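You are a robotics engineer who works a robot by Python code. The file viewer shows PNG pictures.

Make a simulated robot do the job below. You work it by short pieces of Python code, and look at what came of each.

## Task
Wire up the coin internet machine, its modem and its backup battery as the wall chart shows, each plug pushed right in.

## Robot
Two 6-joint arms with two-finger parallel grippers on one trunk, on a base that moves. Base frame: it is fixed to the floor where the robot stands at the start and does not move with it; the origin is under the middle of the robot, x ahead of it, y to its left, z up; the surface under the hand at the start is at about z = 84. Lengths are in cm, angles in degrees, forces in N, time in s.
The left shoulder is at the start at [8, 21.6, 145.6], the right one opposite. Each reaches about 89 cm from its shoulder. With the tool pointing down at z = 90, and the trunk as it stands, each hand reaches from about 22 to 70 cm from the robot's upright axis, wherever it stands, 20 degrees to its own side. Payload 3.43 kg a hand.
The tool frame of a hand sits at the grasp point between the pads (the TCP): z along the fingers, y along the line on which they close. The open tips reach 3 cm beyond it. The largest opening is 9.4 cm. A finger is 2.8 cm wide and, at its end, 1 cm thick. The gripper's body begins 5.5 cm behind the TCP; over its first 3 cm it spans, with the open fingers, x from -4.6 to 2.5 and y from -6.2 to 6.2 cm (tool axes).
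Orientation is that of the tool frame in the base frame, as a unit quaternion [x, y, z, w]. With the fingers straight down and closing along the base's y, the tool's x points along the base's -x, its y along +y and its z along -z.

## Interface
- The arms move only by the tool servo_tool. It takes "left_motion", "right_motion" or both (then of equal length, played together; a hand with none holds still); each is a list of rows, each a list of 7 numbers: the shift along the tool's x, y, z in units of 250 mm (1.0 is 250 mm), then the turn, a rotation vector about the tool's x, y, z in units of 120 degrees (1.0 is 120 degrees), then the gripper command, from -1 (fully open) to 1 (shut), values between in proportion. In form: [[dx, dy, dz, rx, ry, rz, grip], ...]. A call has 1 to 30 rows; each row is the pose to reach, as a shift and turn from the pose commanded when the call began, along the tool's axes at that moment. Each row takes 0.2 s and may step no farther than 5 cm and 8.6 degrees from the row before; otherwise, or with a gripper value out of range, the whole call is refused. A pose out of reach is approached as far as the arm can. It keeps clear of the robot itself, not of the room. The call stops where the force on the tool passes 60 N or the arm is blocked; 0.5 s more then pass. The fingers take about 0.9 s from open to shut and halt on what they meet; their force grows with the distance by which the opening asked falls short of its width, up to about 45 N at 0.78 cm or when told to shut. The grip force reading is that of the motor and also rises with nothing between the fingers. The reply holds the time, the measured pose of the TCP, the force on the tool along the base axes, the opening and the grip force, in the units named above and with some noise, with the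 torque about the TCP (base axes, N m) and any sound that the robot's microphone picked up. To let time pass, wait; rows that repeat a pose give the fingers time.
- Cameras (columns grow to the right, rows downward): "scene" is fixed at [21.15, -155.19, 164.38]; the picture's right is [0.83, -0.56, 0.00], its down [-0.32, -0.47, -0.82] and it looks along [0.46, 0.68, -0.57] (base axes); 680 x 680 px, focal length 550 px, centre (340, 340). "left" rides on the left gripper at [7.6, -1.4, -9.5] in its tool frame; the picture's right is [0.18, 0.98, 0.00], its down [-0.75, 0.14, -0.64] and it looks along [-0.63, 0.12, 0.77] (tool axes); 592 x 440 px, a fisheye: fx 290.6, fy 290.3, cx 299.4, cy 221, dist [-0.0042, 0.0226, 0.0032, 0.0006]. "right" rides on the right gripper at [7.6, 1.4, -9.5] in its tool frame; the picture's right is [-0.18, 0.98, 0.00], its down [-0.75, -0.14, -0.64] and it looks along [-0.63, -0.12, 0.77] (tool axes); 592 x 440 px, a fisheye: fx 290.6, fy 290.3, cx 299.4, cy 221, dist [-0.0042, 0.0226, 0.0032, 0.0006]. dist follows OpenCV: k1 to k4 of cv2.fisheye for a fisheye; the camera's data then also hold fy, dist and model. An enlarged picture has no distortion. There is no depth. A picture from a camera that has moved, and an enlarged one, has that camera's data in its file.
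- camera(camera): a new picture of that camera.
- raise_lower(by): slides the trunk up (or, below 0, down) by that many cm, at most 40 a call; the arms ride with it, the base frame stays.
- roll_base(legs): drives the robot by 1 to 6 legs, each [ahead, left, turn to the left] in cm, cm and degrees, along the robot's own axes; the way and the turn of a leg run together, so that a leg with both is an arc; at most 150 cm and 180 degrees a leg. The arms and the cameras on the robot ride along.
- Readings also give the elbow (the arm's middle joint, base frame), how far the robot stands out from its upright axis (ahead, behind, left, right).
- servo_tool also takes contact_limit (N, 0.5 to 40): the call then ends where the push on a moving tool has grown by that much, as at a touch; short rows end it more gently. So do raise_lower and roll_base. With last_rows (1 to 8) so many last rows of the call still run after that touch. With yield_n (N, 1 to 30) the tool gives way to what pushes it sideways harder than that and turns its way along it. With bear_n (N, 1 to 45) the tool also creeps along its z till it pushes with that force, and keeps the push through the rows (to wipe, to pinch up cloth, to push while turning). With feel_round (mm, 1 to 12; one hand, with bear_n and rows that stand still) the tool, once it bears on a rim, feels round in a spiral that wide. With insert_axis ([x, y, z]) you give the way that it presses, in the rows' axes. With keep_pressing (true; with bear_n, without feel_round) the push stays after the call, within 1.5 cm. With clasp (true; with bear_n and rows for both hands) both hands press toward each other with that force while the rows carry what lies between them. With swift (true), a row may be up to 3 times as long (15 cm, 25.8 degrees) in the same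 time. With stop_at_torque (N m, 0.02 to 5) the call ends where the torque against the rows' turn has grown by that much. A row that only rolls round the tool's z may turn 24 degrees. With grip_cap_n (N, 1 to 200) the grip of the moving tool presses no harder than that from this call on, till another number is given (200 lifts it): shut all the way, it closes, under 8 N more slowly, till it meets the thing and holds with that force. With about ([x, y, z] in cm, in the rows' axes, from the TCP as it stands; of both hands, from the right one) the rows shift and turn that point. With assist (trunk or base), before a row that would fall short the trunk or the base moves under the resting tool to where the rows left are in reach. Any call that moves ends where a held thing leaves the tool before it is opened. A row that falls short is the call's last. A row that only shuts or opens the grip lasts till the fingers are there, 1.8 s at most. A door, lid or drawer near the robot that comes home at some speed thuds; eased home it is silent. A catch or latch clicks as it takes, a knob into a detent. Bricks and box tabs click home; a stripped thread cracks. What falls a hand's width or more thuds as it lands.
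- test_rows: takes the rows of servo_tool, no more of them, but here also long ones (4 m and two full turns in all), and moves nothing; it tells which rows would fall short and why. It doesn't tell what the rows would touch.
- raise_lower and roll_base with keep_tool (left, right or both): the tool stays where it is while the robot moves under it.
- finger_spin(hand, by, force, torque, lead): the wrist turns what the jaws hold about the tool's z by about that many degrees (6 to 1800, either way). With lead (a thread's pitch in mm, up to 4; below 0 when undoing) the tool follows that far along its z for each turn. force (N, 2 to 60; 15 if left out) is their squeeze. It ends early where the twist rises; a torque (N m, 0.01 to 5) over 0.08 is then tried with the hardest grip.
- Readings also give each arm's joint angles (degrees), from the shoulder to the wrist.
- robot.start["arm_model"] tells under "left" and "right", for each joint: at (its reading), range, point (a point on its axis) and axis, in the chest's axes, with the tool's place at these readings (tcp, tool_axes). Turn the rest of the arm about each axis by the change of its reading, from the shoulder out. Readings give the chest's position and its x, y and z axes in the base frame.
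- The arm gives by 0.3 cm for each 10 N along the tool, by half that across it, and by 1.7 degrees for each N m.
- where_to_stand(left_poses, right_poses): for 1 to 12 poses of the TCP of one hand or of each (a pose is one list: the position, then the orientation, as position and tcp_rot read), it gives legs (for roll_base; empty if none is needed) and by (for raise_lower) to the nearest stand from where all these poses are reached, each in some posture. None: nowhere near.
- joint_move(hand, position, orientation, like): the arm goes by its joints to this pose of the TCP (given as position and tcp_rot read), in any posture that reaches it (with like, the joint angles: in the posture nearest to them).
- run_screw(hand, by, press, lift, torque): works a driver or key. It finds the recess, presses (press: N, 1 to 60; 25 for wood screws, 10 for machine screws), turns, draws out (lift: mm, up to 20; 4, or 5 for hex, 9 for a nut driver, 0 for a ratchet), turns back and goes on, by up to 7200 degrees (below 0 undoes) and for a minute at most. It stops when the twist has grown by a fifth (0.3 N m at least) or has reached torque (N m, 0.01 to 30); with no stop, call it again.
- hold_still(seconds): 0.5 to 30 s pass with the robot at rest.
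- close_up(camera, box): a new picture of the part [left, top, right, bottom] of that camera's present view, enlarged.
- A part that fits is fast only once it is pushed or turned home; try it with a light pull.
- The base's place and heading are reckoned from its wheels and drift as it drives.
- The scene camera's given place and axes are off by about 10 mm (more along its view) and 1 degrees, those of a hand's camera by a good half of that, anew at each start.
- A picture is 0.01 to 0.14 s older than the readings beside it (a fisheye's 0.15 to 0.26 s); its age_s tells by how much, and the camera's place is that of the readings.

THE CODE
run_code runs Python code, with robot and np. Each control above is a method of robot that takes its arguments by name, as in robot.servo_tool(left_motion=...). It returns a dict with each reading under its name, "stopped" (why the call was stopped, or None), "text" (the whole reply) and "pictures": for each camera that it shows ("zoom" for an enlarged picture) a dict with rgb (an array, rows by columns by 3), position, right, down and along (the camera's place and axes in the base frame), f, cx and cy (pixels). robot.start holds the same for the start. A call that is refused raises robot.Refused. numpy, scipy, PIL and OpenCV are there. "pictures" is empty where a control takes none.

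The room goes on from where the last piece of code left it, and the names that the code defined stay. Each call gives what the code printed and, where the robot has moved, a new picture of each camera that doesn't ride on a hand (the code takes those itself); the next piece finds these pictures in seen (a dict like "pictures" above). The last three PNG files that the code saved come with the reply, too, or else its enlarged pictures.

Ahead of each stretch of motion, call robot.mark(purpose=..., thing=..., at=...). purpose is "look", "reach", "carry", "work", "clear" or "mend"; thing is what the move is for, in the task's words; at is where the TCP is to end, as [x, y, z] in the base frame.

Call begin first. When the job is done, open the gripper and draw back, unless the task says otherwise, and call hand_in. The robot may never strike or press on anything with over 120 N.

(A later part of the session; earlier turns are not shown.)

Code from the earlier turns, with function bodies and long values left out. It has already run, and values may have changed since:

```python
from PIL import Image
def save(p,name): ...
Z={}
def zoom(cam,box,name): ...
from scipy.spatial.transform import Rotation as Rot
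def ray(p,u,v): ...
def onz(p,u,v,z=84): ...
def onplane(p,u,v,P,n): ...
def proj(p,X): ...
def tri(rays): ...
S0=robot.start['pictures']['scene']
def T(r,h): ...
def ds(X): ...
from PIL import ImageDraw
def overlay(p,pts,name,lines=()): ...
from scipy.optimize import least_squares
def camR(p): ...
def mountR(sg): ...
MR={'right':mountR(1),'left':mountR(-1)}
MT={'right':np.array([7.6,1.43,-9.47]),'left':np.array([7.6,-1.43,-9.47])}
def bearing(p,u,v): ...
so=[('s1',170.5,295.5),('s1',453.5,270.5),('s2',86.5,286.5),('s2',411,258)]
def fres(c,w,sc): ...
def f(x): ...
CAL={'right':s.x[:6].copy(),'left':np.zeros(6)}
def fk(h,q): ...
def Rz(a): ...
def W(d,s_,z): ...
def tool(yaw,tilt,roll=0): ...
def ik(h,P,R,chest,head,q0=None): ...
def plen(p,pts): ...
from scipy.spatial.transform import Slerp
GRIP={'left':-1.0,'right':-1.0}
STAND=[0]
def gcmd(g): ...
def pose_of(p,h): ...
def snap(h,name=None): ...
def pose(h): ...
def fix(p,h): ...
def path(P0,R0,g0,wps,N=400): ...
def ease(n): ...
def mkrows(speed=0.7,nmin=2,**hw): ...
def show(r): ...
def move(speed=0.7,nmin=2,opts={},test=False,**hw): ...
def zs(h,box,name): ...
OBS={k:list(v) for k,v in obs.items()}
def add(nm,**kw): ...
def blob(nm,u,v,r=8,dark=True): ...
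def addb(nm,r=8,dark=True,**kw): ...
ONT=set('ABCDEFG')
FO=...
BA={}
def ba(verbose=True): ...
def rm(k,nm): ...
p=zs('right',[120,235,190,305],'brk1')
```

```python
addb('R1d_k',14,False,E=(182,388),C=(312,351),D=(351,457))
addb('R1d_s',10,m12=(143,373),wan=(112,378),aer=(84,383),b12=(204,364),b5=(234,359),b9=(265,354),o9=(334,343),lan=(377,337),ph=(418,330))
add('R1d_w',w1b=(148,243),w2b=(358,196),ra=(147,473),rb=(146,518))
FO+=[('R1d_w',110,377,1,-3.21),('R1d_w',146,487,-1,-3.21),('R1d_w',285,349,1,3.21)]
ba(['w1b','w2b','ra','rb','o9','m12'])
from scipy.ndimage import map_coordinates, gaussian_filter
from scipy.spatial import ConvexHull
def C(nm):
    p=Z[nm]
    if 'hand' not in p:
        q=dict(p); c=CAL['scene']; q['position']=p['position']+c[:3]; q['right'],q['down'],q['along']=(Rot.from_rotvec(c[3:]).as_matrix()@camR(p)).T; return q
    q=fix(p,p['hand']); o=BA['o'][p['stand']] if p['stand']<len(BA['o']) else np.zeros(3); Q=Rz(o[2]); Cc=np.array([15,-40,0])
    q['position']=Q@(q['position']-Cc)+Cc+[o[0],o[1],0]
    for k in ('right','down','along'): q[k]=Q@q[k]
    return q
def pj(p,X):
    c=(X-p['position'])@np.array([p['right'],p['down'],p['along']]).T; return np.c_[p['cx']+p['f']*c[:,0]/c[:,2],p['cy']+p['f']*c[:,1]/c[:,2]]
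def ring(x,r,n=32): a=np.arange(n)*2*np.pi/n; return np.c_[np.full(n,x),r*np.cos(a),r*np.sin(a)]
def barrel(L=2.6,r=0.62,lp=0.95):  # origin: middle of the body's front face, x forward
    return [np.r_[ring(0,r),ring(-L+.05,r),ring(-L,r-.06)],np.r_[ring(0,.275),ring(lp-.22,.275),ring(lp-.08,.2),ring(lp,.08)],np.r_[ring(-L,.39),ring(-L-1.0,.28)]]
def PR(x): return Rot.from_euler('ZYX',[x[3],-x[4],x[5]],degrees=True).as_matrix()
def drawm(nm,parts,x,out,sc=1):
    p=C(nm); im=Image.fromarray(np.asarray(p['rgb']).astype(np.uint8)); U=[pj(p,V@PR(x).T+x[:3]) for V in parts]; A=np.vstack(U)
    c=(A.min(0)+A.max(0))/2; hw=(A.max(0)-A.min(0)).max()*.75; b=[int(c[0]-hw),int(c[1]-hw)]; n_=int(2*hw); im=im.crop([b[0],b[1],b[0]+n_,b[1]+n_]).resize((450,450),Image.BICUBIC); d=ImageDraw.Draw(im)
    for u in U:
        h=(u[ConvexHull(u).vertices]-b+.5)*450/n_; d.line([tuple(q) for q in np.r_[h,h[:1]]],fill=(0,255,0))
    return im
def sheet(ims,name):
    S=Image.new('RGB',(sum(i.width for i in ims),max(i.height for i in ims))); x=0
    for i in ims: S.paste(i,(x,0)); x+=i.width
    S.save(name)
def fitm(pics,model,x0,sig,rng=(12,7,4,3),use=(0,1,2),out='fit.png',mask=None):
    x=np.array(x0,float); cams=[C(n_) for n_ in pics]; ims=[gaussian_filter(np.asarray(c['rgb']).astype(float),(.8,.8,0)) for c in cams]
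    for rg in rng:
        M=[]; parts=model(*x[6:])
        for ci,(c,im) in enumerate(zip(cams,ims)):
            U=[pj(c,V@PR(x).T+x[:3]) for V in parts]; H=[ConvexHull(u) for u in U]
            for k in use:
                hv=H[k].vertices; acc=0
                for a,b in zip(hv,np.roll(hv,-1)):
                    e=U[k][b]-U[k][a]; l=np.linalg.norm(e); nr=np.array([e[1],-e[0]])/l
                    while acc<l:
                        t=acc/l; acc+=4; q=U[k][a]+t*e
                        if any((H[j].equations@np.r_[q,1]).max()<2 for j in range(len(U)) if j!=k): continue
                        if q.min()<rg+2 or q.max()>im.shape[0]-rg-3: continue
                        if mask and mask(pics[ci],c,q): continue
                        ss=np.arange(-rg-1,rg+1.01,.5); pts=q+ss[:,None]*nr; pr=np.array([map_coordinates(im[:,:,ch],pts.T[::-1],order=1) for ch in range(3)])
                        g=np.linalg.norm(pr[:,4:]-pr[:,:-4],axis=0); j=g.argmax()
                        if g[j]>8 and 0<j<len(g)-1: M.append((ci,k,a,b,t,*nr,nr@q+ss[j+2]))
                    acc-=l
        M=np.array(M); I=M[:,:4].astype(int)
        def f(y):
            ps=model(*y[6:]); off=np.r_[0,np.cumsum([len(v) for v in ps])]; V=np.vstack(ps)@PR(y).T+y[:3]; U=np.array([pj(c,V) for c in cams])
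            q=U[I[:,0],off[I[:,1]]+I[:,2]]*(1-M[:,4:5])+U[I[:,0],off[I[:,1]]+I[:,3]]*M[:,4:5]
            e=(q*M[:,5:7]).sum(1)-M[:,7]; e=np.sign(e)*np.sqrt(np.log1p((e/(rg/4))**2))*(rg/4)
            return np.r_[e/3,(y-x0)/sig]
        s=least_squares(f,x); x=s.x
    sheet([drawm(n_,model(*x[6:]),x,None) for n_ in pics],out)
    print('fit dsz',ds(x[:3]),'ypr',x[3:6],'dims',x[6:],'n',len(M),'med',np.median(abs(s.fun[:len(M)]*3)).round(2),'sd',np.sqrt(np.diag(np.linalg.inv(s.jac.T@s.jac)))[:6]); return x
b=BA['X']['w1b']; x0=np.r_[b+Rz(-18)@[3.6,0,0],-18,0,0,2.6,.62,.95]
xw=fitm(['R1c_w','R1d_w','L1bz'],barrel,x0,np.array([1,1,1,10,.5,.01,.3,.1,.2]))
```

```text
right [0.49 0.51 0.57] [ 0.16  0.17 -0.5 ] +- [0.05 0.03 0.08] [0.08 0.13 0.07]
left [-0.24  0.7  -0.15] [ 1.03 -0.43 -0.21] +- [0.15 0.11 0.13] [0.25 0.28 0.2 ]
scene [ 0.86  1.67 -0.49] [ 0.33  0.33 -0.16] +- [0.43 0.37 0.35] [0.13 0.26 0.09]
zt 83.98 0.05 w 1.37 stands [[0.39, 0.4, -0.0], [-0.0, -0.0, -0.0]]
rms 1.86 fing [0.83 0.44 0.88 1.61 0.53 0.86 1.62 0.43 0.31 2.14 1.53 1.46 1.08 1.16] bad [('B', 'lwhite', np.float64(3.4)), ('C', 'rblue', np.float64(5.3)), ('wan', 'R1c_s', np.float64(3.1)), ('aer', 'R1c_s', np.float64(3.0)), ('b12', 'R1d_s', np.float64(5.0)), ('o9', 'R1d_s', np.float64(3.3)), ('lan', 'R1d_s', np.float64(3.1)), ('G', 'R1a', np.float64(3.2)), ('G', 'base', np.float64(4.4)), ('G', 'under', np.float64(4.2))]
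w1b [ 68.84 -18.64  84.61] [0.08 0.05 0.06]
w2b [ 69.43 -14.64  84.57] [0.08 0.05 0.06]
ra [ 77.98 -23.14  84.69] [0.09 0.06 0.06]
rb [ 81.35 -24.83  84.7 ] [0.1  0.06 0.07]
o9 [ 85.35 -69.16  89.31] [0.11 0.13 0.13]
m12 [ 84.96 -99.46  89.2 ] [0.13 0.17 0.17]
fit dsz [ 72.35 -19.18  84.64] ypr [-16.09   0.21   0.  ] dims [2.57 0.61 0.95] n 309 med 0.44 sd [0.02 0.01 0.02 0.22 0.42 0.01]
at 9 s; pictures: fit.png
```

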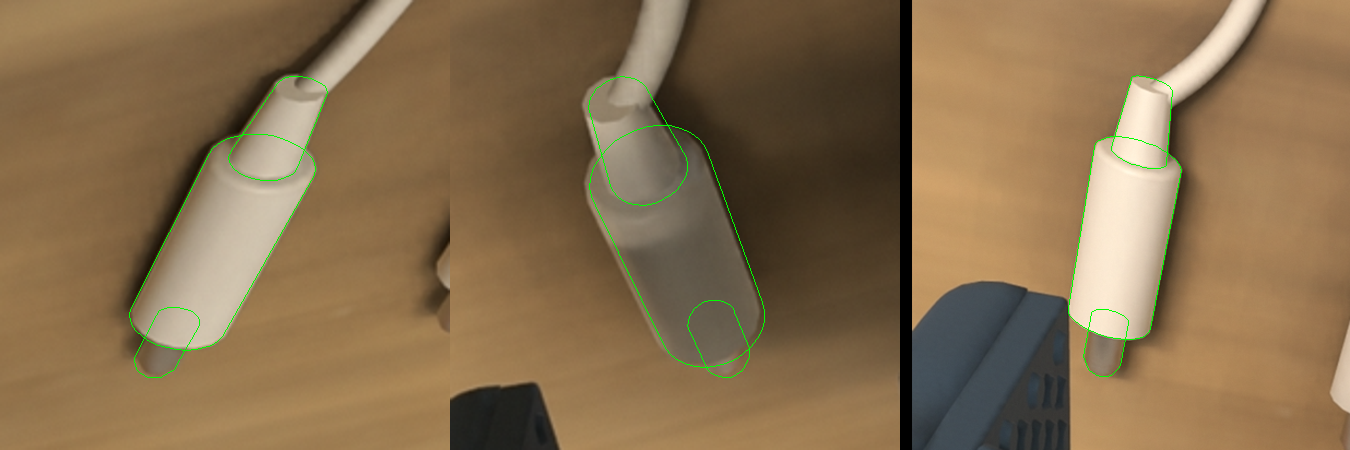

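```python
PC={}; EXTRA=[]
def gkey(p): return (p['hand'],)+tuple(np.round(p['position'],2))
def ba(verbose=True,sp=0.06,sr=0.002):
    names=[k for k,o in OBS.items() if len(o)>=2]; ns=STAND[0]+1; ref=STAND[0]
    pics=sorted({o[0] for k in names for o in OBS[k]}); base={n_:(pose_of(Z[n_],Z[n_]['hand']) if 'hand' in Z[n_] else (np.array(Z[n_]['position']),camR(Z[n_]))) for n_ in pics}
    gs=sorted({gkey(Z[n_]) for n_ in pics if 'hand' in Z[n_]}); ng=len(gs)
    O=[(i,pics.index(n_),bearing(Z[n_],u,v),np.hypot(0.6/Z[n_]['f'],0.0005 if 'hand' in Z[n_] else 0.0001)) for i,k in enumerate(names) for n_,u,v in OBS[k]]
    li=np.array([o[0] for o in O]);pi=np.array([o[1] for o in O]);B=np.array([o[2] for o in O]);SG=np.array([o[3] for o in O])
    X0=np.array([BA['X'][k] if k in BA['X'] else tri([ray(C(n_),u,v) for n_,u,v in OBS[k]])[0] for k in names])
    fb=[bearing(Z[n_],u,v) for n_,u,v,_,_ in FO]+[bearing(Z[n_],u,v) for n_,u,v in so]
    ont=[i for i,k in enumerate(names) if k in ONT]; i0=23+3*ns; i1=i0+6*ng
    hi=np.array([{'right':0,'left':1}.get(Z[n_].get('hand'),2) for n_ in pics]); ish=(hi<2)[:,None]*1.
    si=np.array([Z[n_].get('stand',0) for n_ in pics]); gi=np.array([gs.index(gkey(Z[n_])) if 'hand' in Z[n_] else 0 for n_ in pics])
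    BP=np.array([base[n_][0] for n_ in pics]);BR=np.array([base[n_][1] for n_ in pics]); mt=np.array([MT['right'],MT['left'],np.zeros(3)])[hi]; mr=np.array([MR['right'],MR['left'],np.eye(3)])[hi]; Cc=np.array([15,-40,0])
    RS=camR(S0); BR=np.where(ish[:,:,None]>0,BR,np.eye(3)); mr=np.where(ish[:,:,None]>0,mr,RS)
    def f(x,det=False):
        X=x[i1:].reshape(-1,3); c=x[:18].reshape(3,6)[hi]; oo=x[23:i0].reshape(-1,3); o=oo[si]*ish; gg=x[i0:i1].reshape(-1,6); g=gg[gi]*ish
        Q=Rot.from_rotvec(np.radians(o*[0,0,1])).as_matrix(); R=Rot.from_rotvec(g[:,3:]).as_matrix()@BR
        CP=np.einsum('nij,nj->ni',Q,BP+g[:,:3]+np.einsum('nij,nj->ni',R,mt+c[:,:3])-Cc)+Cc+o*[1,1,0]; CR=Q@R@Rot.from_rotvec(c[:,3:]).as_matrix()@mr
        q=np.einsum('nji,nj->ni',CR[pi],X[li]-CP[pi]); q/=np.linalg.norm(q,axis=1)[:,None]; e=(q-B)/SG[:,None]
        Rm=Rot.from_rotvec(x[3:6]).as_matrix()@MR['right']; t=MT['right']+x[:3]
        P=np.array([[sx*x[19],g_/2,3] for _,_,_,sx,g_ in FO]+[[2.0,y,x[20]] for y in (-x[21],-x[22],x[22],x[21])]); q=(P-t)@Rm; q/=np.linalg.norm(q,axis=1)[:,None]; ef=(q-fb)/0.004
        if det: return np.linalg.norm(e,axis=1),np.linalg.norm(ef,axis=1)
        return np.r_[e.ravel(),ef.ravel(),x[:3]/.4,x[3:6]/.008,x[6:9]/.4,x[9:12]/.008,x[12:15]/1.5,x[15:18]/.02,(x[19]-1.38)/.05,(X[ont,2]-x[18])/.01,oo[ref]/1e-3,(oo/1.5).ravel(),(gg/([sp]*3+[sr]*3)).ravel(),[(x[18]-a)/b for a,b in EXTRA]]
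    x0=np.r_[CAL['right'],CAL['left'],CAL['scene'],BA['zt'],1.38,-6,4,2.2,np.zeros(3*ns+6*ng),X0.ravel()]
    s=least_squares(f,x0,x_scale='jac',max_nfev=15); s=least_squares(f,s.x,x_scale='jac',loss='soft_l1',f_scale=2,max_nfev=15); x=s.x; sd=np.sqrt(np.diag(np.linalg.pinv(s.jac.T@s.jac)))
    CAL['right']=x[:6].copy();CAL['left']=x[6:12].copy();CAL['scene']=x[12:18].copy(); BA['zt']=x[18]
    BA['X']=dict(zip(names,x[i1:].reshape(-1,3))); BA['sd']=dict(zip(names,sd[i1:].reshape(-1,3))); BA['o']=x[23:i0].reshape(-1,3); PC.clear(); PC.update(zip(gs,x[i0:i1].reshape(-1,6)))
    for nm,i in (('right',0),('left',6),('scene',12)): print(nm,x[i:i+3],np.degrees(x[i+3:i+6]),'+-',sd[i:i+3],np.degrees(sd[i+3:i+6]))
    print('zt',x[18].round(2),sd[18].round(2),'w',x[19].round(2),'stands',BA['o'].round(2).tolist())
    gg=x[i0:i1].reshape(-1,6); print('pose err rms',np.sqrt((gg[:,:3]**2).mean(0)),np.degrees(np.sqrt((gg[:,3:]**2).mean(0))))
    e,ef=f(x,True); print('rms',np.sqrt((e**2).mean()).round(2),'fing',ef.max().round(1),'bad',[(names[li[j]],pics[pi[j]],float(e[j].round(1))) for j in np.where(e>3)[0]])
    if verbose:
        for k in names if verbose is True else verbose: print(k,ds(BA['X'][k]),BA['sd'][k])
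def C(nm):
    p=Z[nm]; q=dict(p)
    if 'hand' not in p:
        c=CAL['scene']; q['position']=p['position']+c[:3]; q['right'],q['down'],q['along']=(Rot.from_rotvec(c[3:]).as_matrix()@camR(p)).T; return q
    h=p['hand']; P,R=TP(nm); c=CAL[h]
    q['position']=P+R@(MT[h]+c[:3]); q['right'],q['down'],q['along']=(R@Rot.from_rotvec(c[3:]).as_matrix()@MR[h]).T; return q
def TP(nm):
    p=Z[nm]; P,R=pose_of(p,p['hand']); g=PC.get(gkey(p),np.zeros(6)); o=BA['o'][p['stand']] if p['stand']<len(BA['o']) else np.zeros(3); Q=Rz(o[2]); Cc=np.array([15,-40,0])
    return Q@(P+g[:3]-Cc)+Cc+[o[0],o[1],0],Q@Rot.from_rotvec(g[3:]).as_matrix()@R
ba(['w1b','w2b','ra','rb','ph','lan','o9','b9','b12','m12','wan'])
for k,v in PC.items(): print(k[0],np.array(k[1:]),v[:3],np.degrees(v[3:]))
b=BA['X']['w1b']; x0=np.r_[b+Rz(-16)@[3.6,0,0],-16,0,0,2.6,.62,.95]
xw=fitm(['R1c_w','R1d_w','L1bz'],barrel,x0,np.array([1,1,1,10,.5,.01,.3,.1,.2]))
```

```text
right [0.43 0.54 0.63] [ 0.2   0.2  -0.19] +- [0.06 0.03 0.08] [0.11 0.2  0.13]
left [-0.59  0.18 -0.33] [-0.09 -0.2  -0.38] +- [0.18 0.15 0.14] [0.26 0.32 0.21]
scene [0.84 0.11 0.16] [ 0.43  0.71 -0.33] +- [0.41 0.4  0.42] [0.12 0.22 0.13]
zt 83.68 0.08 w 1.36 stands [[0.26, 0.15, -0.02], [-0.0, -0.0, -0.0]]
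pose err rms [0.05 0.09 0.02] [0.05 0.03 0.11]
rms 1.38 fing 2.0 bad [('C', 'rblue', 6.3), ('b12', 'R1d_s', 5.0), ('o9', 'R1c_s', 3.5)]
w1b [ 69.2  -18.72  84.28] [0.1  0.07 0.08]
w2b [ 69.83 -14.63  84.23] [0.11 0.07 0.09]
ra [ 78.55 -23.34  84.33] [0.12 0.08 0.09]
rb [ 82.01 -25.08  84.34] [0.13 0.09 0.1 ]
ph [ 85.7  -59.9   88.96] [0.13 0.16 0.14]
lan [ 85.71 -64.69  88.97] [0.14 0.16 0.14]
o9 [ 85.66 -70.07  89.07] [0.14 0.17 0.15]
b9 [ 85.35 -79.92  88.85] [0.15 0.19 0.16]
b12 [ 85.23 -89.61  88.91] [0.17 0.22 0.18]
m12 [  85.18 -100.61   88.9 ] [0.18 0.24 0.19]
wan [  85.08 -106.68   88.99] [0.19 0.26 0.2 ]
left [ 44.89  -9.38 116.14] [ 0.04 -0.04 -0.  ] [-0.04 -0.02  0.05]
left [ 59.02 -21.77 107.18] [-0.02  0.05  0.01] [ 0.05  0.02 -0.03]
right [ 30.96 -51.9  110.56] [-0.04  0.04  0.03] [0.09 0.05 0.09]
right [ 39.85 -62.2  101.47] [ 0.05 -0.04  0.01] [-0.05 -0.05 -0.08]
right [ 39.88 -62.23 110.53] [-0.    0.07  0.  ] [ 0.03 -0.02 -0.04]
right [ 48.06 -37.47 103.81] [-0.09 -0.21 -0.02] [-0.02 -0.04 -0.11]
right [ 56.71 -21.72  95.43] [ 0.05  0.04 -0.04] [ 0.05 -0.    0.24]
fit dsz [ 72.79 -19.26  84.26] ypr [-15.95   0.11   0.  ] dims [2.63 0.62 0.97] n 274 med 0.24 sd [0.02 0.01 0.02 0.2  0.4  0.01]
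at 9 s; pictures: fit.png
```

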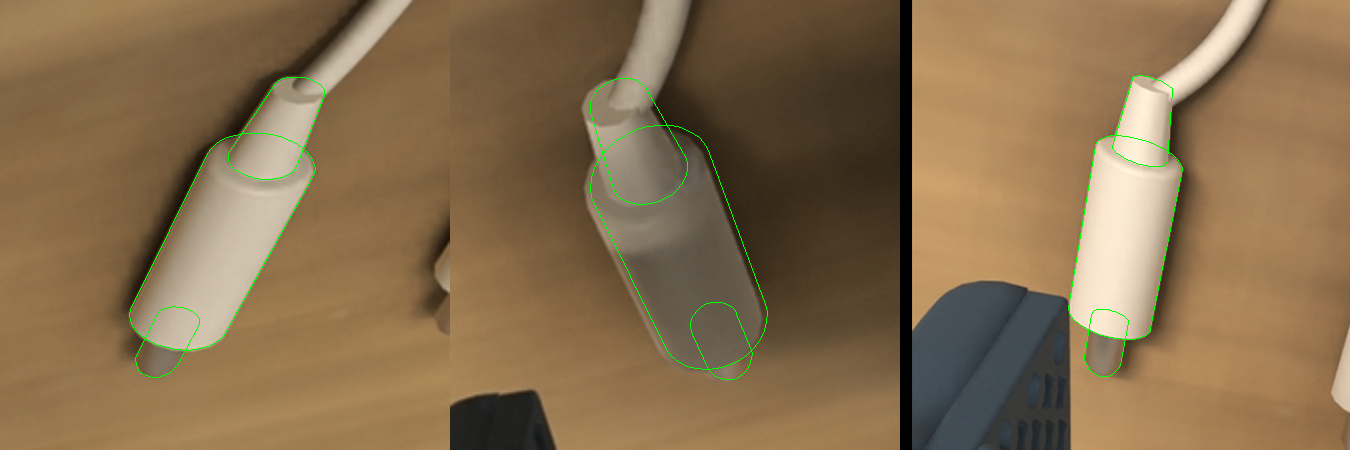

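```python
rm('C','rblue'); rm('b12','R1d_s')
TH=26
def gpose(x,z,back=2.85): 
    P=x[:3]-Rz(x[3])@[back,0,0]; return np.array([P[0],P[1],z]),tool(x[3],TH)
def rows_abs(h,poses,g=None):
    P0,R0=pose(h); g=GRIP[h] if g is None else g; GRIP[h]=g
    return {h+'_motion':[[float(v) for v in [*(R0.T@(P-P0)/25),*(np.degrees(Rot.from_matrix(R0.T@R).as_rotvec())/120),g]] for P,R in poses]}
P0,R0=pose('right'); Pg,Rg=gpose(xw,87.6); sl=Slerp([0,1],Rot.from_matrix([R0,Rg]))
ps=[(P0+(Pg-P0)*[min(1,t*1.3),min(1,t*1.3),t],sl(min(1,t*1.3)).as_matrix()) for t in (.12,.3,.48,.66,.82,.93,1)]+[(Pg-[0,0,.1*i],Rg) for i in range(1,12)]
r=robot.servo_tool(**rows_abs('right',ps),contact_limit=3); show(r)
snap('right','R1e'); zs('right',[235,130,355,250],'R1e_w'); zoom('scene',[185,265,255,335],'S1e'); zs('left',[60,0,180,90],'L1e')
print(ds(pose('right')[0]))
```

```text
t 12.4 stopped stopped in row 12 (right hand): the force on the tool changed by as much as was asked; the commanded pose now lies on the row's line, as far along as the tool got
  left dsz [ 74.93   7.03 102.1 ] F [0.65 0.48 0.2 ] gap 0.0 31.1 q [1.0, 10.2, 0.0, 111.7, 31.1, -82.0, -35.0]
  right dsz [ 70.05 -19.18  87.37] F [-0.66 -0.38  1.8 ] gap 3.21 0.0 q [-13.5, 4.4, 0.0, 101.3, -9.9, -81.8, 22.3]
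  ["right joints allow a turn about the tool's z of: [150.0, -190.0]", 'robot x, y, heading: [15.13, -7.03, -6.8]', 'chest position: [15.38, -7.09, 136.64]', "stopped in row 12 (right hand): the force on the tool changed by as much as was asked; the commanded pose now lies on the row's line, as far along as the tool got"]
[ 70.05 -19.02  87.34]
at 12 s; pictures: scene, R1e_w.png, S1e.png, L1e.png
```

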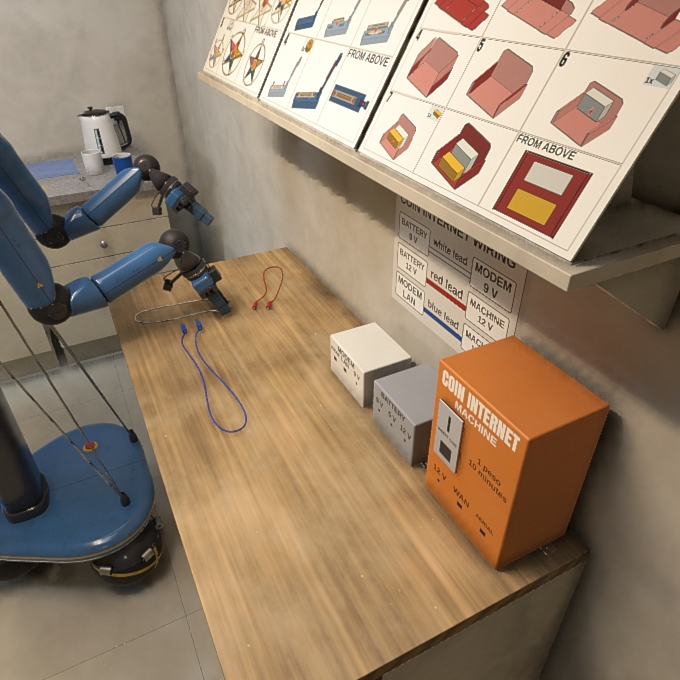

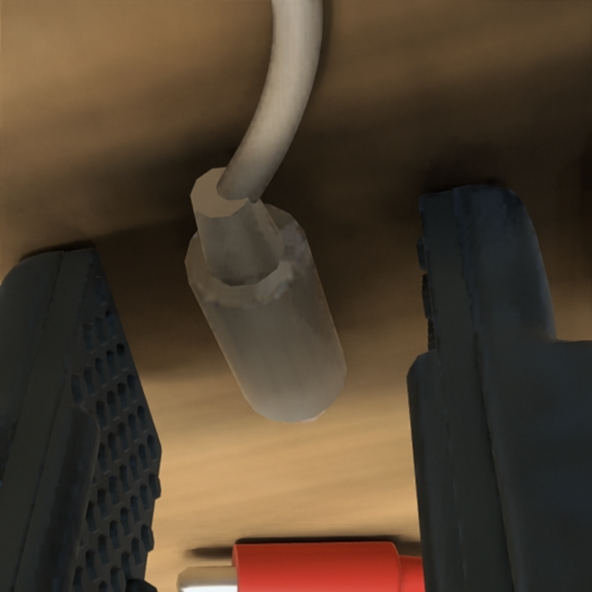

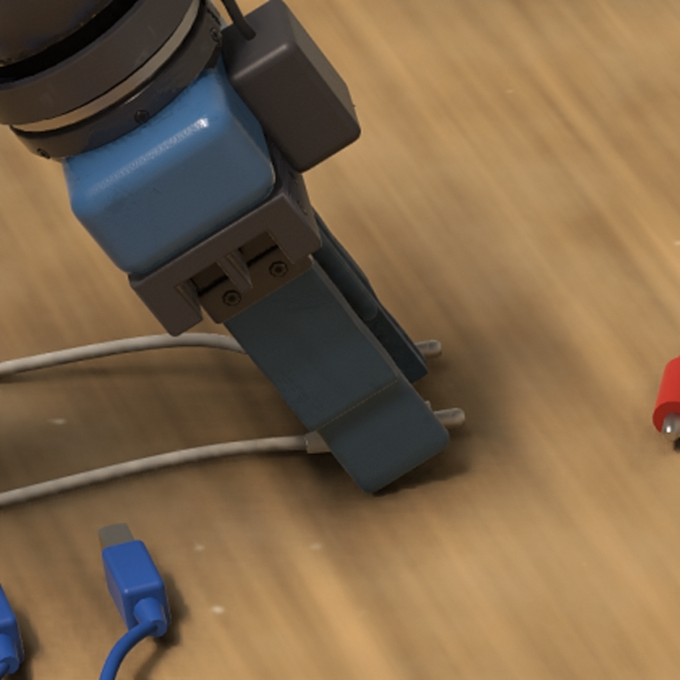

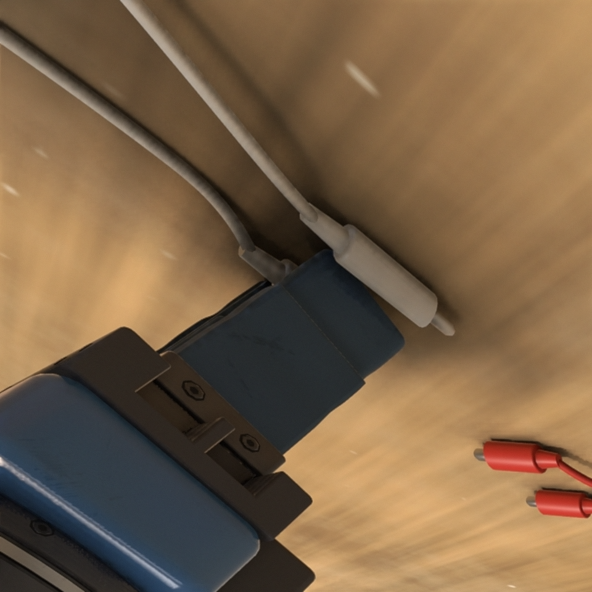

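```python
EXTRA[:]=[(84.02,.03)]
add('R1e_w',w1b=(220,192)); addb('L1e',25,False,A=(362,79)); addb('L1e',10,False,E=(10,189),C=(41,153)); add('L1e',w2b=(306,212))
ba(['w1b','ra','rb','o9','m12'])
b=BA['X']['w1b']; x0=np.r_[b+Rz(-16)@[3.6,0,0],-16,0,0,2.6,.6,.95]
xw=fitm(['R1c_w','R1e_w','L1bz'],barrel,x0,np.array([1,1,1,10,.5,.01,.3,.1,.2]))
P,R=TP('R1e_w'); print('plug front rel. TCP',Rz(-16).T@(xw[:3]-P),'tilt',np.degrees(np.arccos(-R[2,2])))
c=C('S1e'); print([proj(c,P+R@np.array(q)) for q in ([1.4,-2.6,3],[-1.4,-2.6,3],[-1.4,1.6,3])], proj(c,xw[:3]+PR(xw)@[.95,0,0]),proj(c,xw[:3]+PR(xw)@[-3.6,0,0]))
overlay(c,[P+R@np.array(q) for q in ([1.4,-2.6,3],[-1.4,-2.6,3],[-1.4,1.6,3])]+[xw[:3]+PR(xw)@[.95,0,0],xw[:3]+PR(xw)@[-3.6,0,0]],'o.png')
```

```text
right [0.5  0.54 0.4 ] [ 0.08  0.42 -0.27] +- [0.06 0.03 0.07] [0.11 0.19 0.12]
left [-0.28  0.05 -0.5 ] [-0.28 -0.16 -0.4 ] +- [0.15 0.12 0.12] [0.18 0.3  0.17]
scene [ 1.11  0.58 -0.27] [ 0.58  0.78 -0.22] +- [0.39 0.38 0.4 ] [0.12 0.22 0.11]
zt 83.99 0.03 w 1.37 stands [[0.32, 0.13, 0.0], [-0.0, -0.0, -0.0]]
pose err rms [0.05 0.1  0.03] [0.07 0.04 0.09]
rms 1.04 fing 2.6 bad [('o9', 'R1c_s', 3.6)]
w1b [ 68.86 -18.74  84.58] [0.06 0.06 0.04]
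ra [ 78.16 -23.32  84.59] [0.08 0.07 0.06]
rb [ 81.59 -25.05  84.58] [0.09 0.07 0.07]
o9 [ 85.33 -69.77  89.2 ] [0.13 0.15 0.13]
m12 [  84.9  -100.15   88.97] [0.17 0.21 0.18]
fit dsz [ 72.41 -19.29  84.59] ypr [-15.77   0.     0.  ] dims [2.6  0.61 0.96] n 375 med 0.59 sd [0.02 0.01 0.01 0.19 0.33 0.01]
plug front rel. TCP [ 2.36  0.01 -2.75] tilt 25.82611575169897
[array([367.66, 496.51]), array([451.07, 444.02]), array([428.44, 372.05])] [465.57 414.01] [306.69 442.48]
at 12 s; pictures: fit.png, o.png
```

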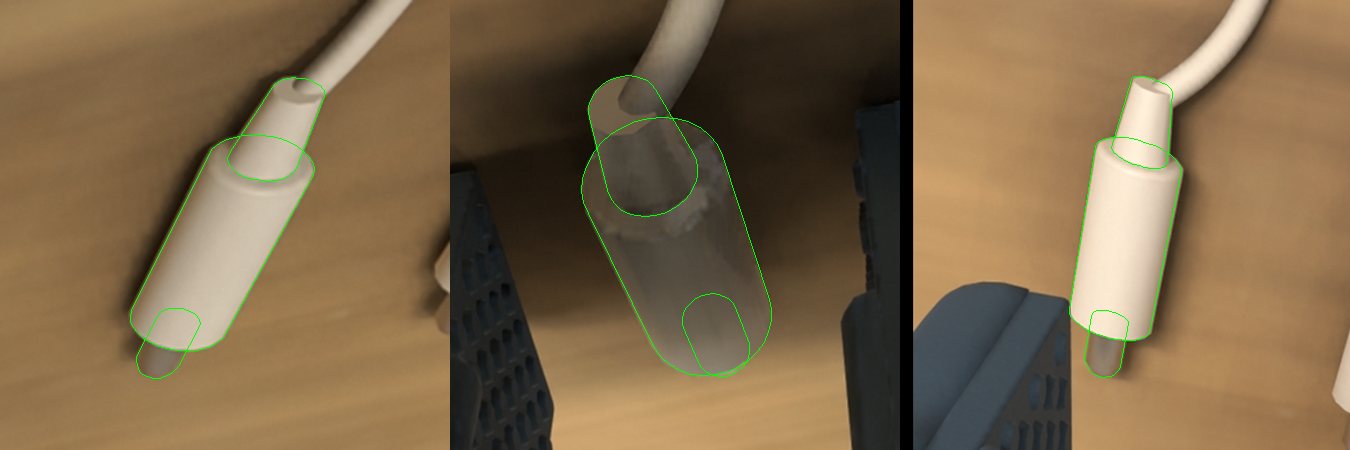

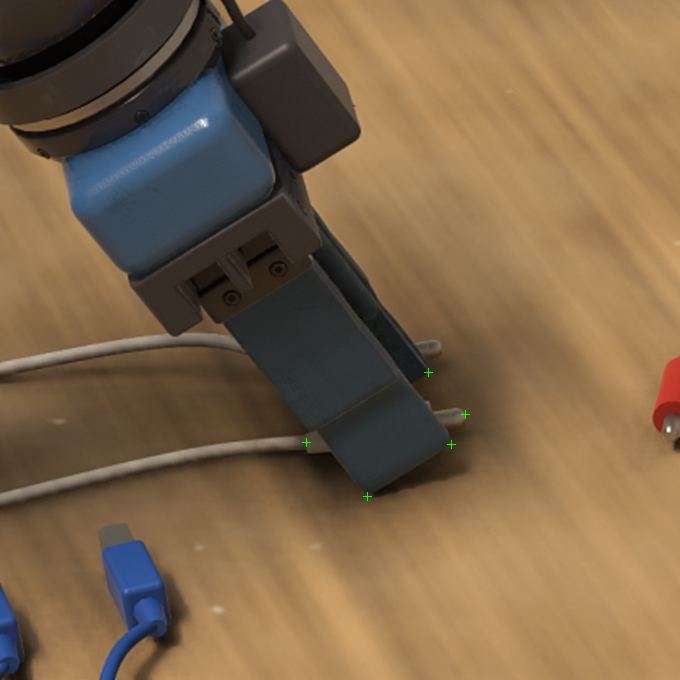

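```python
def rel(h,steps,**kw):
    P0,R0=pose(h); rows=[[float(v) for v in [*(R0.T@np.array(d)/25),0,0,0,g]] for d,g in steps]; GRIP[h]=rows[-1][6]
    r=robot.servo_tool(**{h+'_motion':rows},**kw); show(r); return r
dv=Rz(-16)@np.array([-.45,0,.07])
r=rel('right',[(dv*[.4,.4,1],gcmd(3.2)),(dv,gcmd(2.7)),(dv,gcmd(2.0)),(dv,gcmd(1.3)),(dv,1.0),(dv,1.0)])
zs('right',[235,130,355,250],'R1f_w'); zoom('scene',[185,265,255,335],'S1f')
P,R=TP('R1f_w'); print('plug front rel. TCP',Rz(-16).T@(xw[:3]-P))
```

```text
t 13.9 stopped None
  left dsz [ 74.95   7.04 102.1 ] F [-0.46  0.45 -1.4 ] gap 0.0 31.1 q [1.0, 10.2, 0.0, 111.7, 31.1, -82.0, -35.0]
  right dsz [ 69.56 -18.93  87.42] F [-0.57 -1.08 -0.3 ] gap 1.07 44.7 q [-13.8, 3.8, 0.0, 102.1, -10.0, -82.1, 22.5]
  ["right joints allow a turn about the tool's z of: [150.0, -190.0]", 'robot x, y, heading: [15.13, -7.03, -6.8]', 'chest position: [15.41, -7.09, 136.64]']
plug front rel. TCP [ 2.76 -0.07 -2.79]
at 14 s; pictures: scene, R1f_w.png, S1f.png
```

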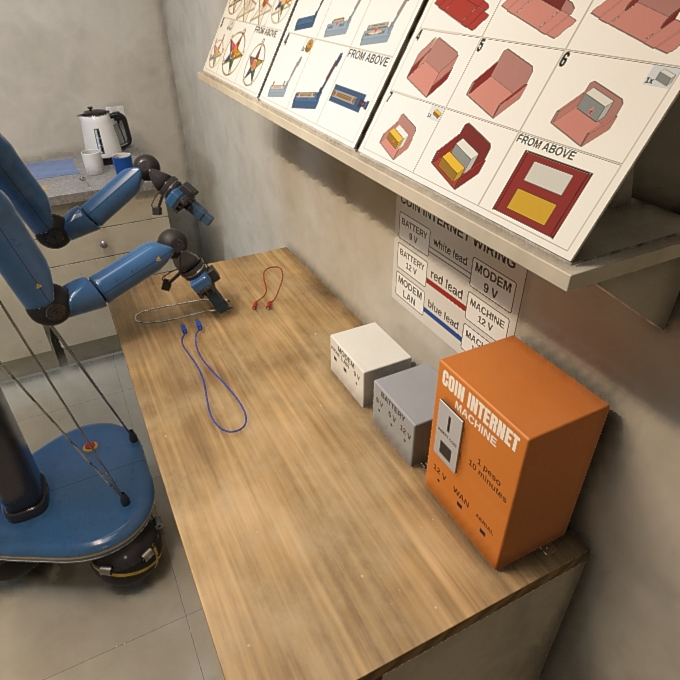

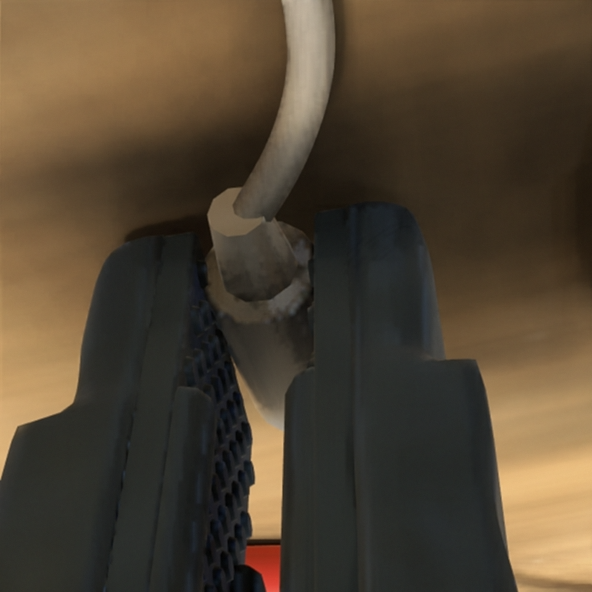

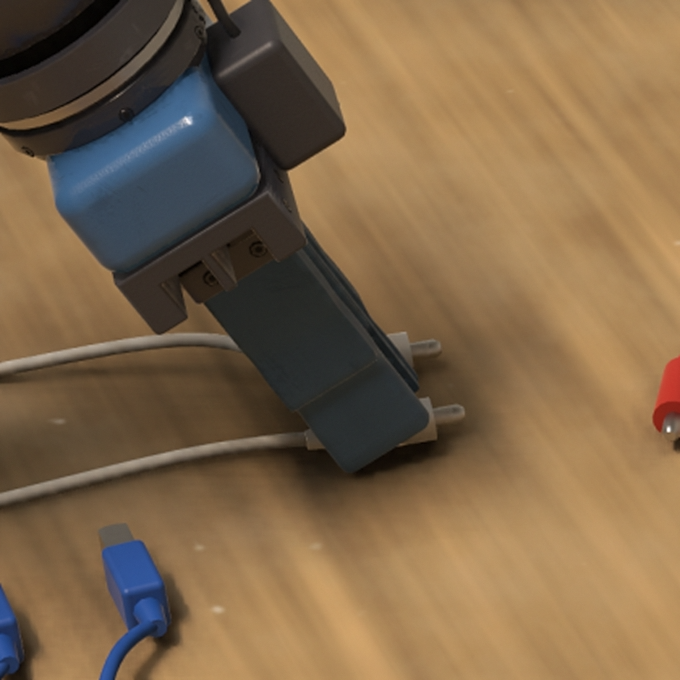

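```python
robot.mark(purpose='carry',thing='white lead plug to modem 9 V',at=list(W(82.5,-69.8,91.9)))
r=move(speed=.5,right=[(W(70,-19.5,92),tool(-14,TH)),(W(72.5,-23,96),tool(-7,TH))])
zs('right',[235,130,355,250],'R1g_w'); zoom('scene',[200,235,280,315],'S1g'); zs('left',[20,40,140,160],'L1g'); zs('right',[20,170,220,370],'R1g_s')
r=robot.roll_base(legs=[[0,-33,0]]); show(r); STAND[0]=2
snap('left','L2a'); zs('right',[235,130,355,250],'R2a_w'); snap('right','R2a')
```

```text
t 15.7 stopped None
  left dsz [ 74.94   7.03 102.1 ] F [-0.81  0.    0.5 ] gap 0.0 30.7 q [1.0, 10.2, 0.0, 111.7, 31.1, -82.0, -35.0]
  right dsz [ 72.44 -23.32  96.  ] F [-0.53 -0.57 -0.4 ] gap 1.07 44.9 q [-4.8, 10.3, 0.0, 110.1, -2.1, -94.5, 4.5]
  ["right joints allow a turn about the tool's z of: [160.0, -170.0]", 'robot x, y, heading: [15.13, -7.03, -6.8]', 'chest position: [15.41, -7.1, 136.64]']
t 17.9 stopped None
  left dsz [ 74.83 -26.52 102.13] F [ 0.21 -0.88 -0.1 ] gap 0.0 31.0 q [1.0, 10.2, 0.0, 111.7, 31.0, -81.9, -34.9]
  right dsz [ 72.45 -56.75  95.84] F [ 0.68  0.18 -0.1 ] gap 1.07 44.8 q [-4.6, 10.1, 0.0, 110.1, -1.7, -94.1, 4.0]
  ['robot x, y, heading: [11.31, -40.26, -6.8]', 'chest position: [11.29, -40.48, 136.53]']
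at 18 s; pictures: scene, L2a.png, R2a_w.png, R2a.png
```

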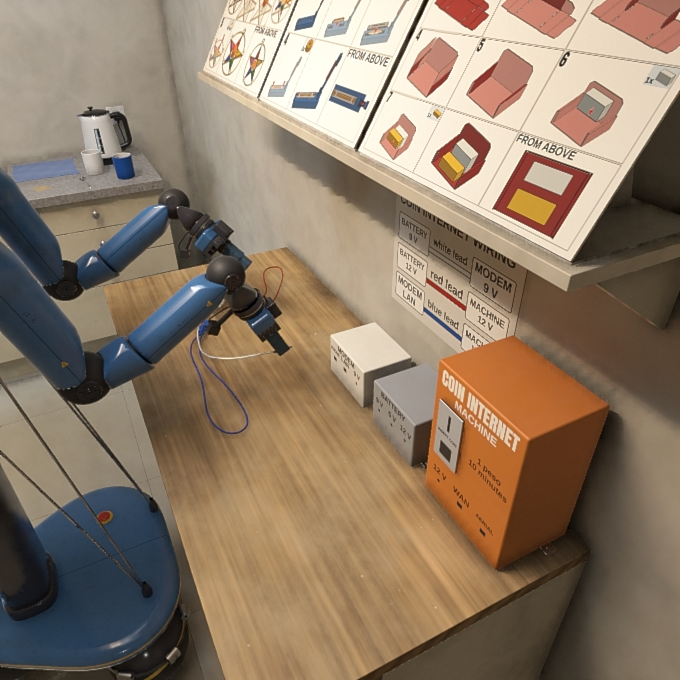

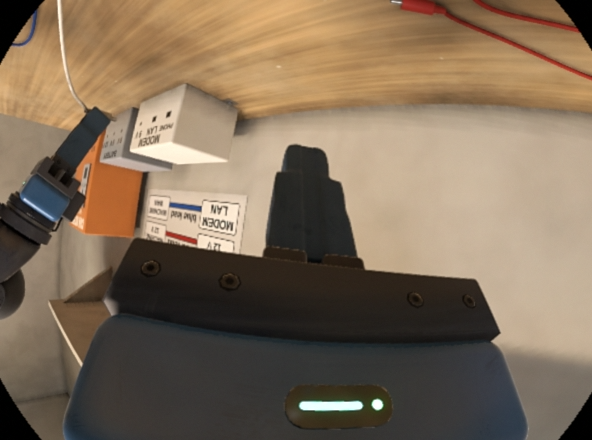

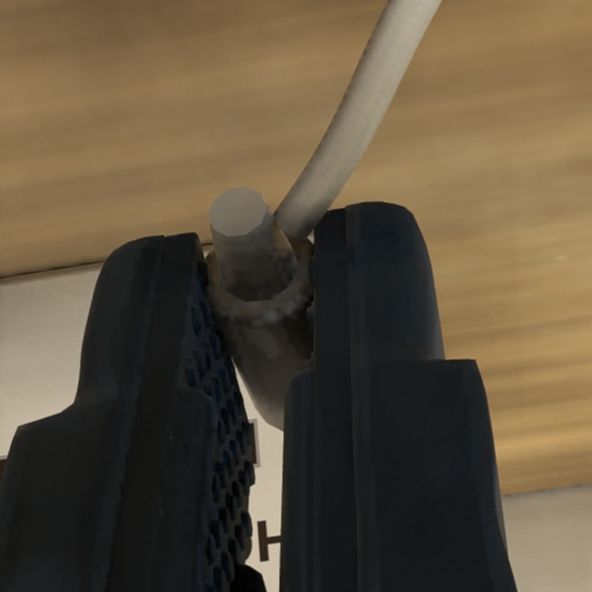

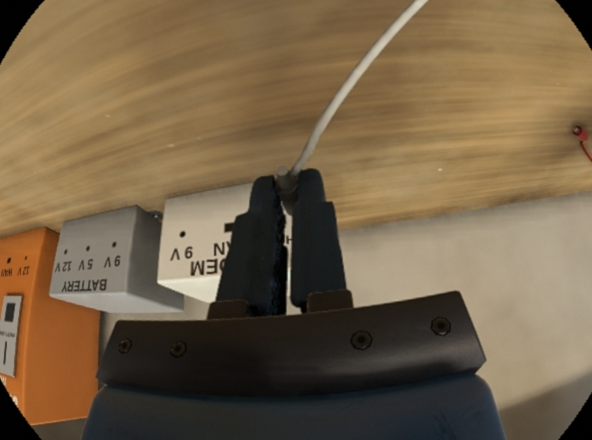

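```python
def zat(h,X,name,half=50):
    if h=='scene':
        Z['_t']=S0
    else:
        Z['_t']=snap(h)
    u,v=proj(C('_t'),X); Wd,Ht=(680,680) if h=='scene' else (592,440)
    u=int(np.clip(u,half,Wd-half)); v=int(np.clip(v,half,Ht-half)); b=[u-half,v-half,u+half,v+half]
    return zoom(h,b,name) if h=='scene' else zs(h,b,name)
from scipy import ndimage as ndi
def sock(nm,keys,tol=0.9):
    c=C(nm); g=np.asarray(c['rgb']).astype(float)[:,:,0]; out={}
    for k in keys:
        X=BA['X'][k]; u,v=proj(c,X); s=c['f']/((X-c['position'])@c['along']); r=int(1.6*s)+3
        if not(r*.5<u<g.shape[1]-r*.5 and r*.5<v<g.shape[0]-r*.5): continue
        u0,v0=max(0,int(u)-r),max(0,int(v)-r); w=g[v0:int(v)+r,u0:int(u)+r]; th=(np.median(w)+np.percentile(w,1))/2
        lb,n_=ndi.label(w<th); best=None
        for i in range(1,n_+1):
            yy,xx=np.nonzero(lb==i)
            if len(yy)<.08*s*s or yy.min()==0 or xx.min()==0 or yy.max()==w.shape[0]-1 or xx.max()==w.shape[1]-1: continue
            if len(yy)<.85*ConvexHull(np.c_[xx,yy]).volume: continue
            d=np.hypot(xx.mean()+u0-u,yy.mean()+v0-v)/s
            if d<tol and (best is None or d<best[0]): best=(d,round(xx.mean()+u0,1),round(yy.mean()+v0,1))
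        if best: out[k]=best[1:]; print(' ',nm,k,'off cm',round(best[0],2),np.array(best[1:]))
    add(nm,**out)
zoom('scene',[160,280,300,420],'S2a')
zs('right',[0,170,200,330],'R2a_s'); zs('left',[70,70,190,190],'L2a_s')
sock('R1g_s',['ph','lan','o9','b9','b5','b12','m12','wan','aer']); sock('R2a_s',['o9','b9','b5','b12','m12','wan']); sock('L2a_s',['ph','lan','o9','b9','b5'])
```

```text
R1g_s ph off cm 0.22 [205.2 236.1]
  R1g_s lan off cm 0.25 [144.9 244.7]
  R1g_s o9 off cm 0.18 [ 79.5 253.9]
  R2a_s o9 off cm 0.55 [561.6 241. ]
  R2a_s b9 off cm 0.76 [422.2 261.2]
  R2a_s b5 off cm 0.76 [356.5 270.6]
  R2a_s b12 off cm 0.77 [293.1 280. ]
  R2a_s m12 off cm 0.73 [155.  299.9]
  R2a_s wan off cm 0.79 [ 83.6 310.2]
  L2a_s ph off cm 0.28 [500.7 304.7]
  L2a_s lan off cm 0.18 [449.2 315.5]
  L2a_s o9 off cm 0.16 [398.4 326.1]
  L2a_s b9 off cm 0.52 [321.9 342. ]
  L2a_s b5 off cm 0.53 [289.5 348.5]
at 18 s; pictures: S2a.png, R2a_s.png, L2a_s.png
```

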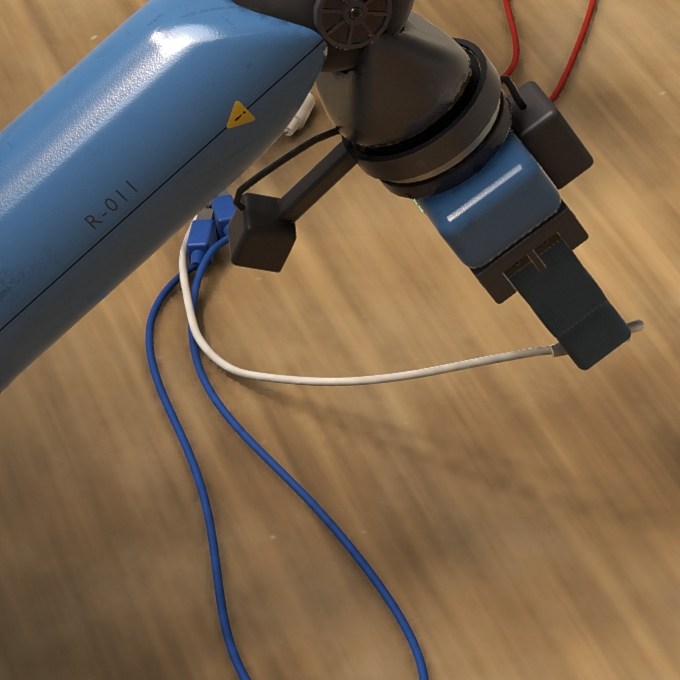

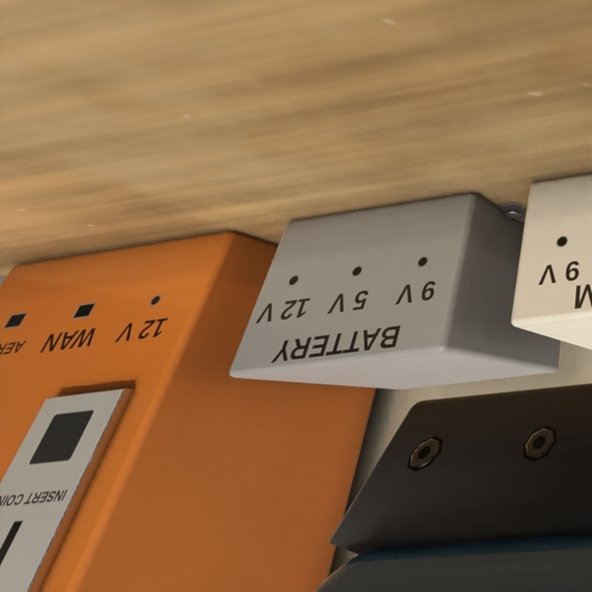

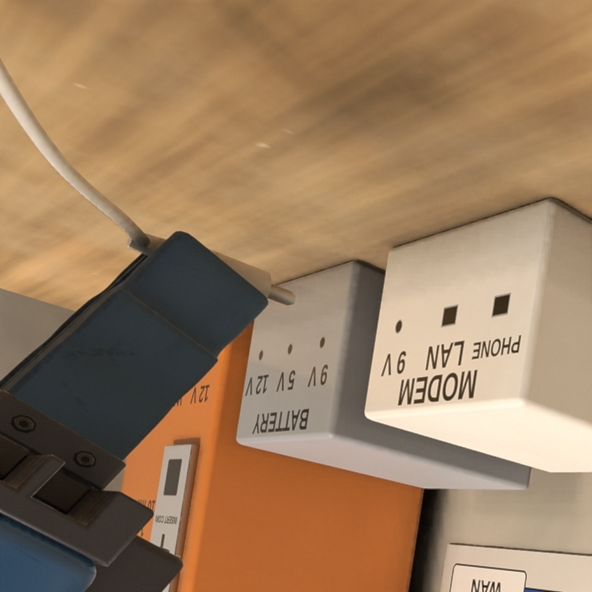

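```python
zoom('scene',[180,305,240,365],'S2b')
ba(['ph','lan','o9','b9','b5','b12','m12','wan','aer'])
c=C('S2a'); print(ds(onz(c,203,232,85)),ds(onz(c,224,207,85)),ds(onz(c,303,110,84.6)),ds(onz(c,184,260,84.3)))
```

```text
right [0.53 0.57 0.43] [ 0.13  0.25 -0.19] +- [0.05 0.03 0.07] [0.1  0.17 0.11]
left [-0.43  0.05 -0.5 ] [-0.29  0.02 -0.28] +- [0.13 0.11 0.12] [0.16 0.23 0.16]
scene [ 1.74  1.04 -0.17] [0.46 0.66 0.35] +- [0.39 0.33 0.38] [0.1  0.2  0.19]
zt 83.99 0.03 w 1.37 stands [[-0.09, 0.28, 0.61], [-0.4, 0.11, 0.63], [-0.0, -0.0, -0.0]]
pose err rms [0.05 0.08 0.03] [0.11 0.05 0.09]
rms 1.18 fing 2.7 bad [('m12', 'R1b', 3.1), ('o9', 'modem', 6.1)]
ph [ 85.16 -58.86  89.22] [0.13 0.15 0.09]
lan [ 85.2  -63.66  89.24] [0.13 0.15 0.1 ]
o9 [ 85.18 -69.04  89.25] [0.13 0.14 0.1 ]
b9 [ 85.04 -78.8   89.15] [0.13 0.16 0.11]
b5 [ 85.03 -83.61  89.17] [0.13 0.16 0.12]
b12 [ 85.03 -88.42  89.19] [0.14 0.17 0.13]
m12 [ 85.06 -99.39  89.23] [0.16 0.19 0.15]
wan [  85.04 -105.41   89.3 ] [0.17 0.19 0.15]
aer [  85.06 -111.4    89.31] [0.19 0.2  0.17]
[ 62.22 -25.45  85.  ] [ 63.9  -23.52  85.  ] [ 70.94 -14.75  84.6 ] [ 60.76 -26.57  84.3 ]
at 18 s; pictures: S2b.png
```

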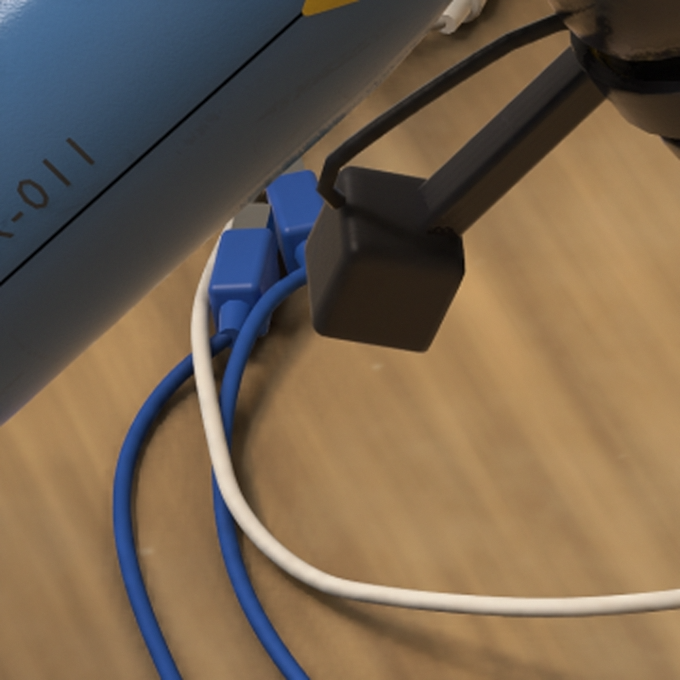

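```python
sock('modem',['ph','lan','o9']); sock('batt',['b9','b5','b12']); sock('mach',['m12','wan','aer']); sock('R1c_s',['lan','o9','b9','b5','b12','m12','wan','aer'])
r=move(speed=.5,right=[(W(72,-56,106),tool(-7,TH+4)),(W(75,-62,110),tool(-7,TH+6))])
zoom('scene',[160,270,300,410],'S2c'); snap('right','R2c'); snap('left','L2c')
```

```text
modem ph off cm 0.26 [104.  296.1]
  modem lan off cm 0.28 [169.5 373.4]
  modem o9 off cm 0.25 [247.4 465.4]
  batt b9 off cm 0.04 [129.7 273.7]
  batt b5 off cm 0.02 [213.4 372.9]
  batt b12 off cm 0.01 [303.1 478.4]
  mach m12 off cm 0.01 [160.8 171.8]
  mach wan off cm 0.01 [279.5 312.2]
  mach aer off cm 0.02 [410.3 466.8]
  R1c_s lan off cm 0.15 [538.  167.3]
  R1c_s o9 off cm 0.15 [486.4 175.7]
  R1c_s b9 off cm 0.06 [400.  189.8]
  R1c_s b5 off cm 0.08 [360.2 196.3]
  R1c_s b12 off cm 0.07 [321.9 202.6]
  R1c_s m12 off cm 0.05 [240.3 215.8]
  R1c_s wan off cm 0.04 [198.6 222.7]
  R1c_s aer off cm 0.03 [159.4 229. ]
t 20.5 stopped None
  left dsz [ 74.81 -26.14 102.  ] F [-0.41  0.05 -0.3 ] gap 0.0 31.6 q [1.0, 10.2, 0.0, 111.7, 31.1, -82.0, -35.0]
  right dsz [ 74.98 -62.51 109.93] F [-0.06 -0.31 -0.7 ] gap 1.06 44.9 q [4.2, 22.6, 0.0, 119.2, 2.6, -110.0, -2.3]
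  ["right joints allow a turn about the tool's z of: [170.0, -170.0]", 'robot x, y, heading: [11.6, -39.85, -6.7]', 'chest position: [11.4, -40.17, 136.61]']
at 20 s; pictures: scene, S2c.png, R2c.png, L2c.png
```

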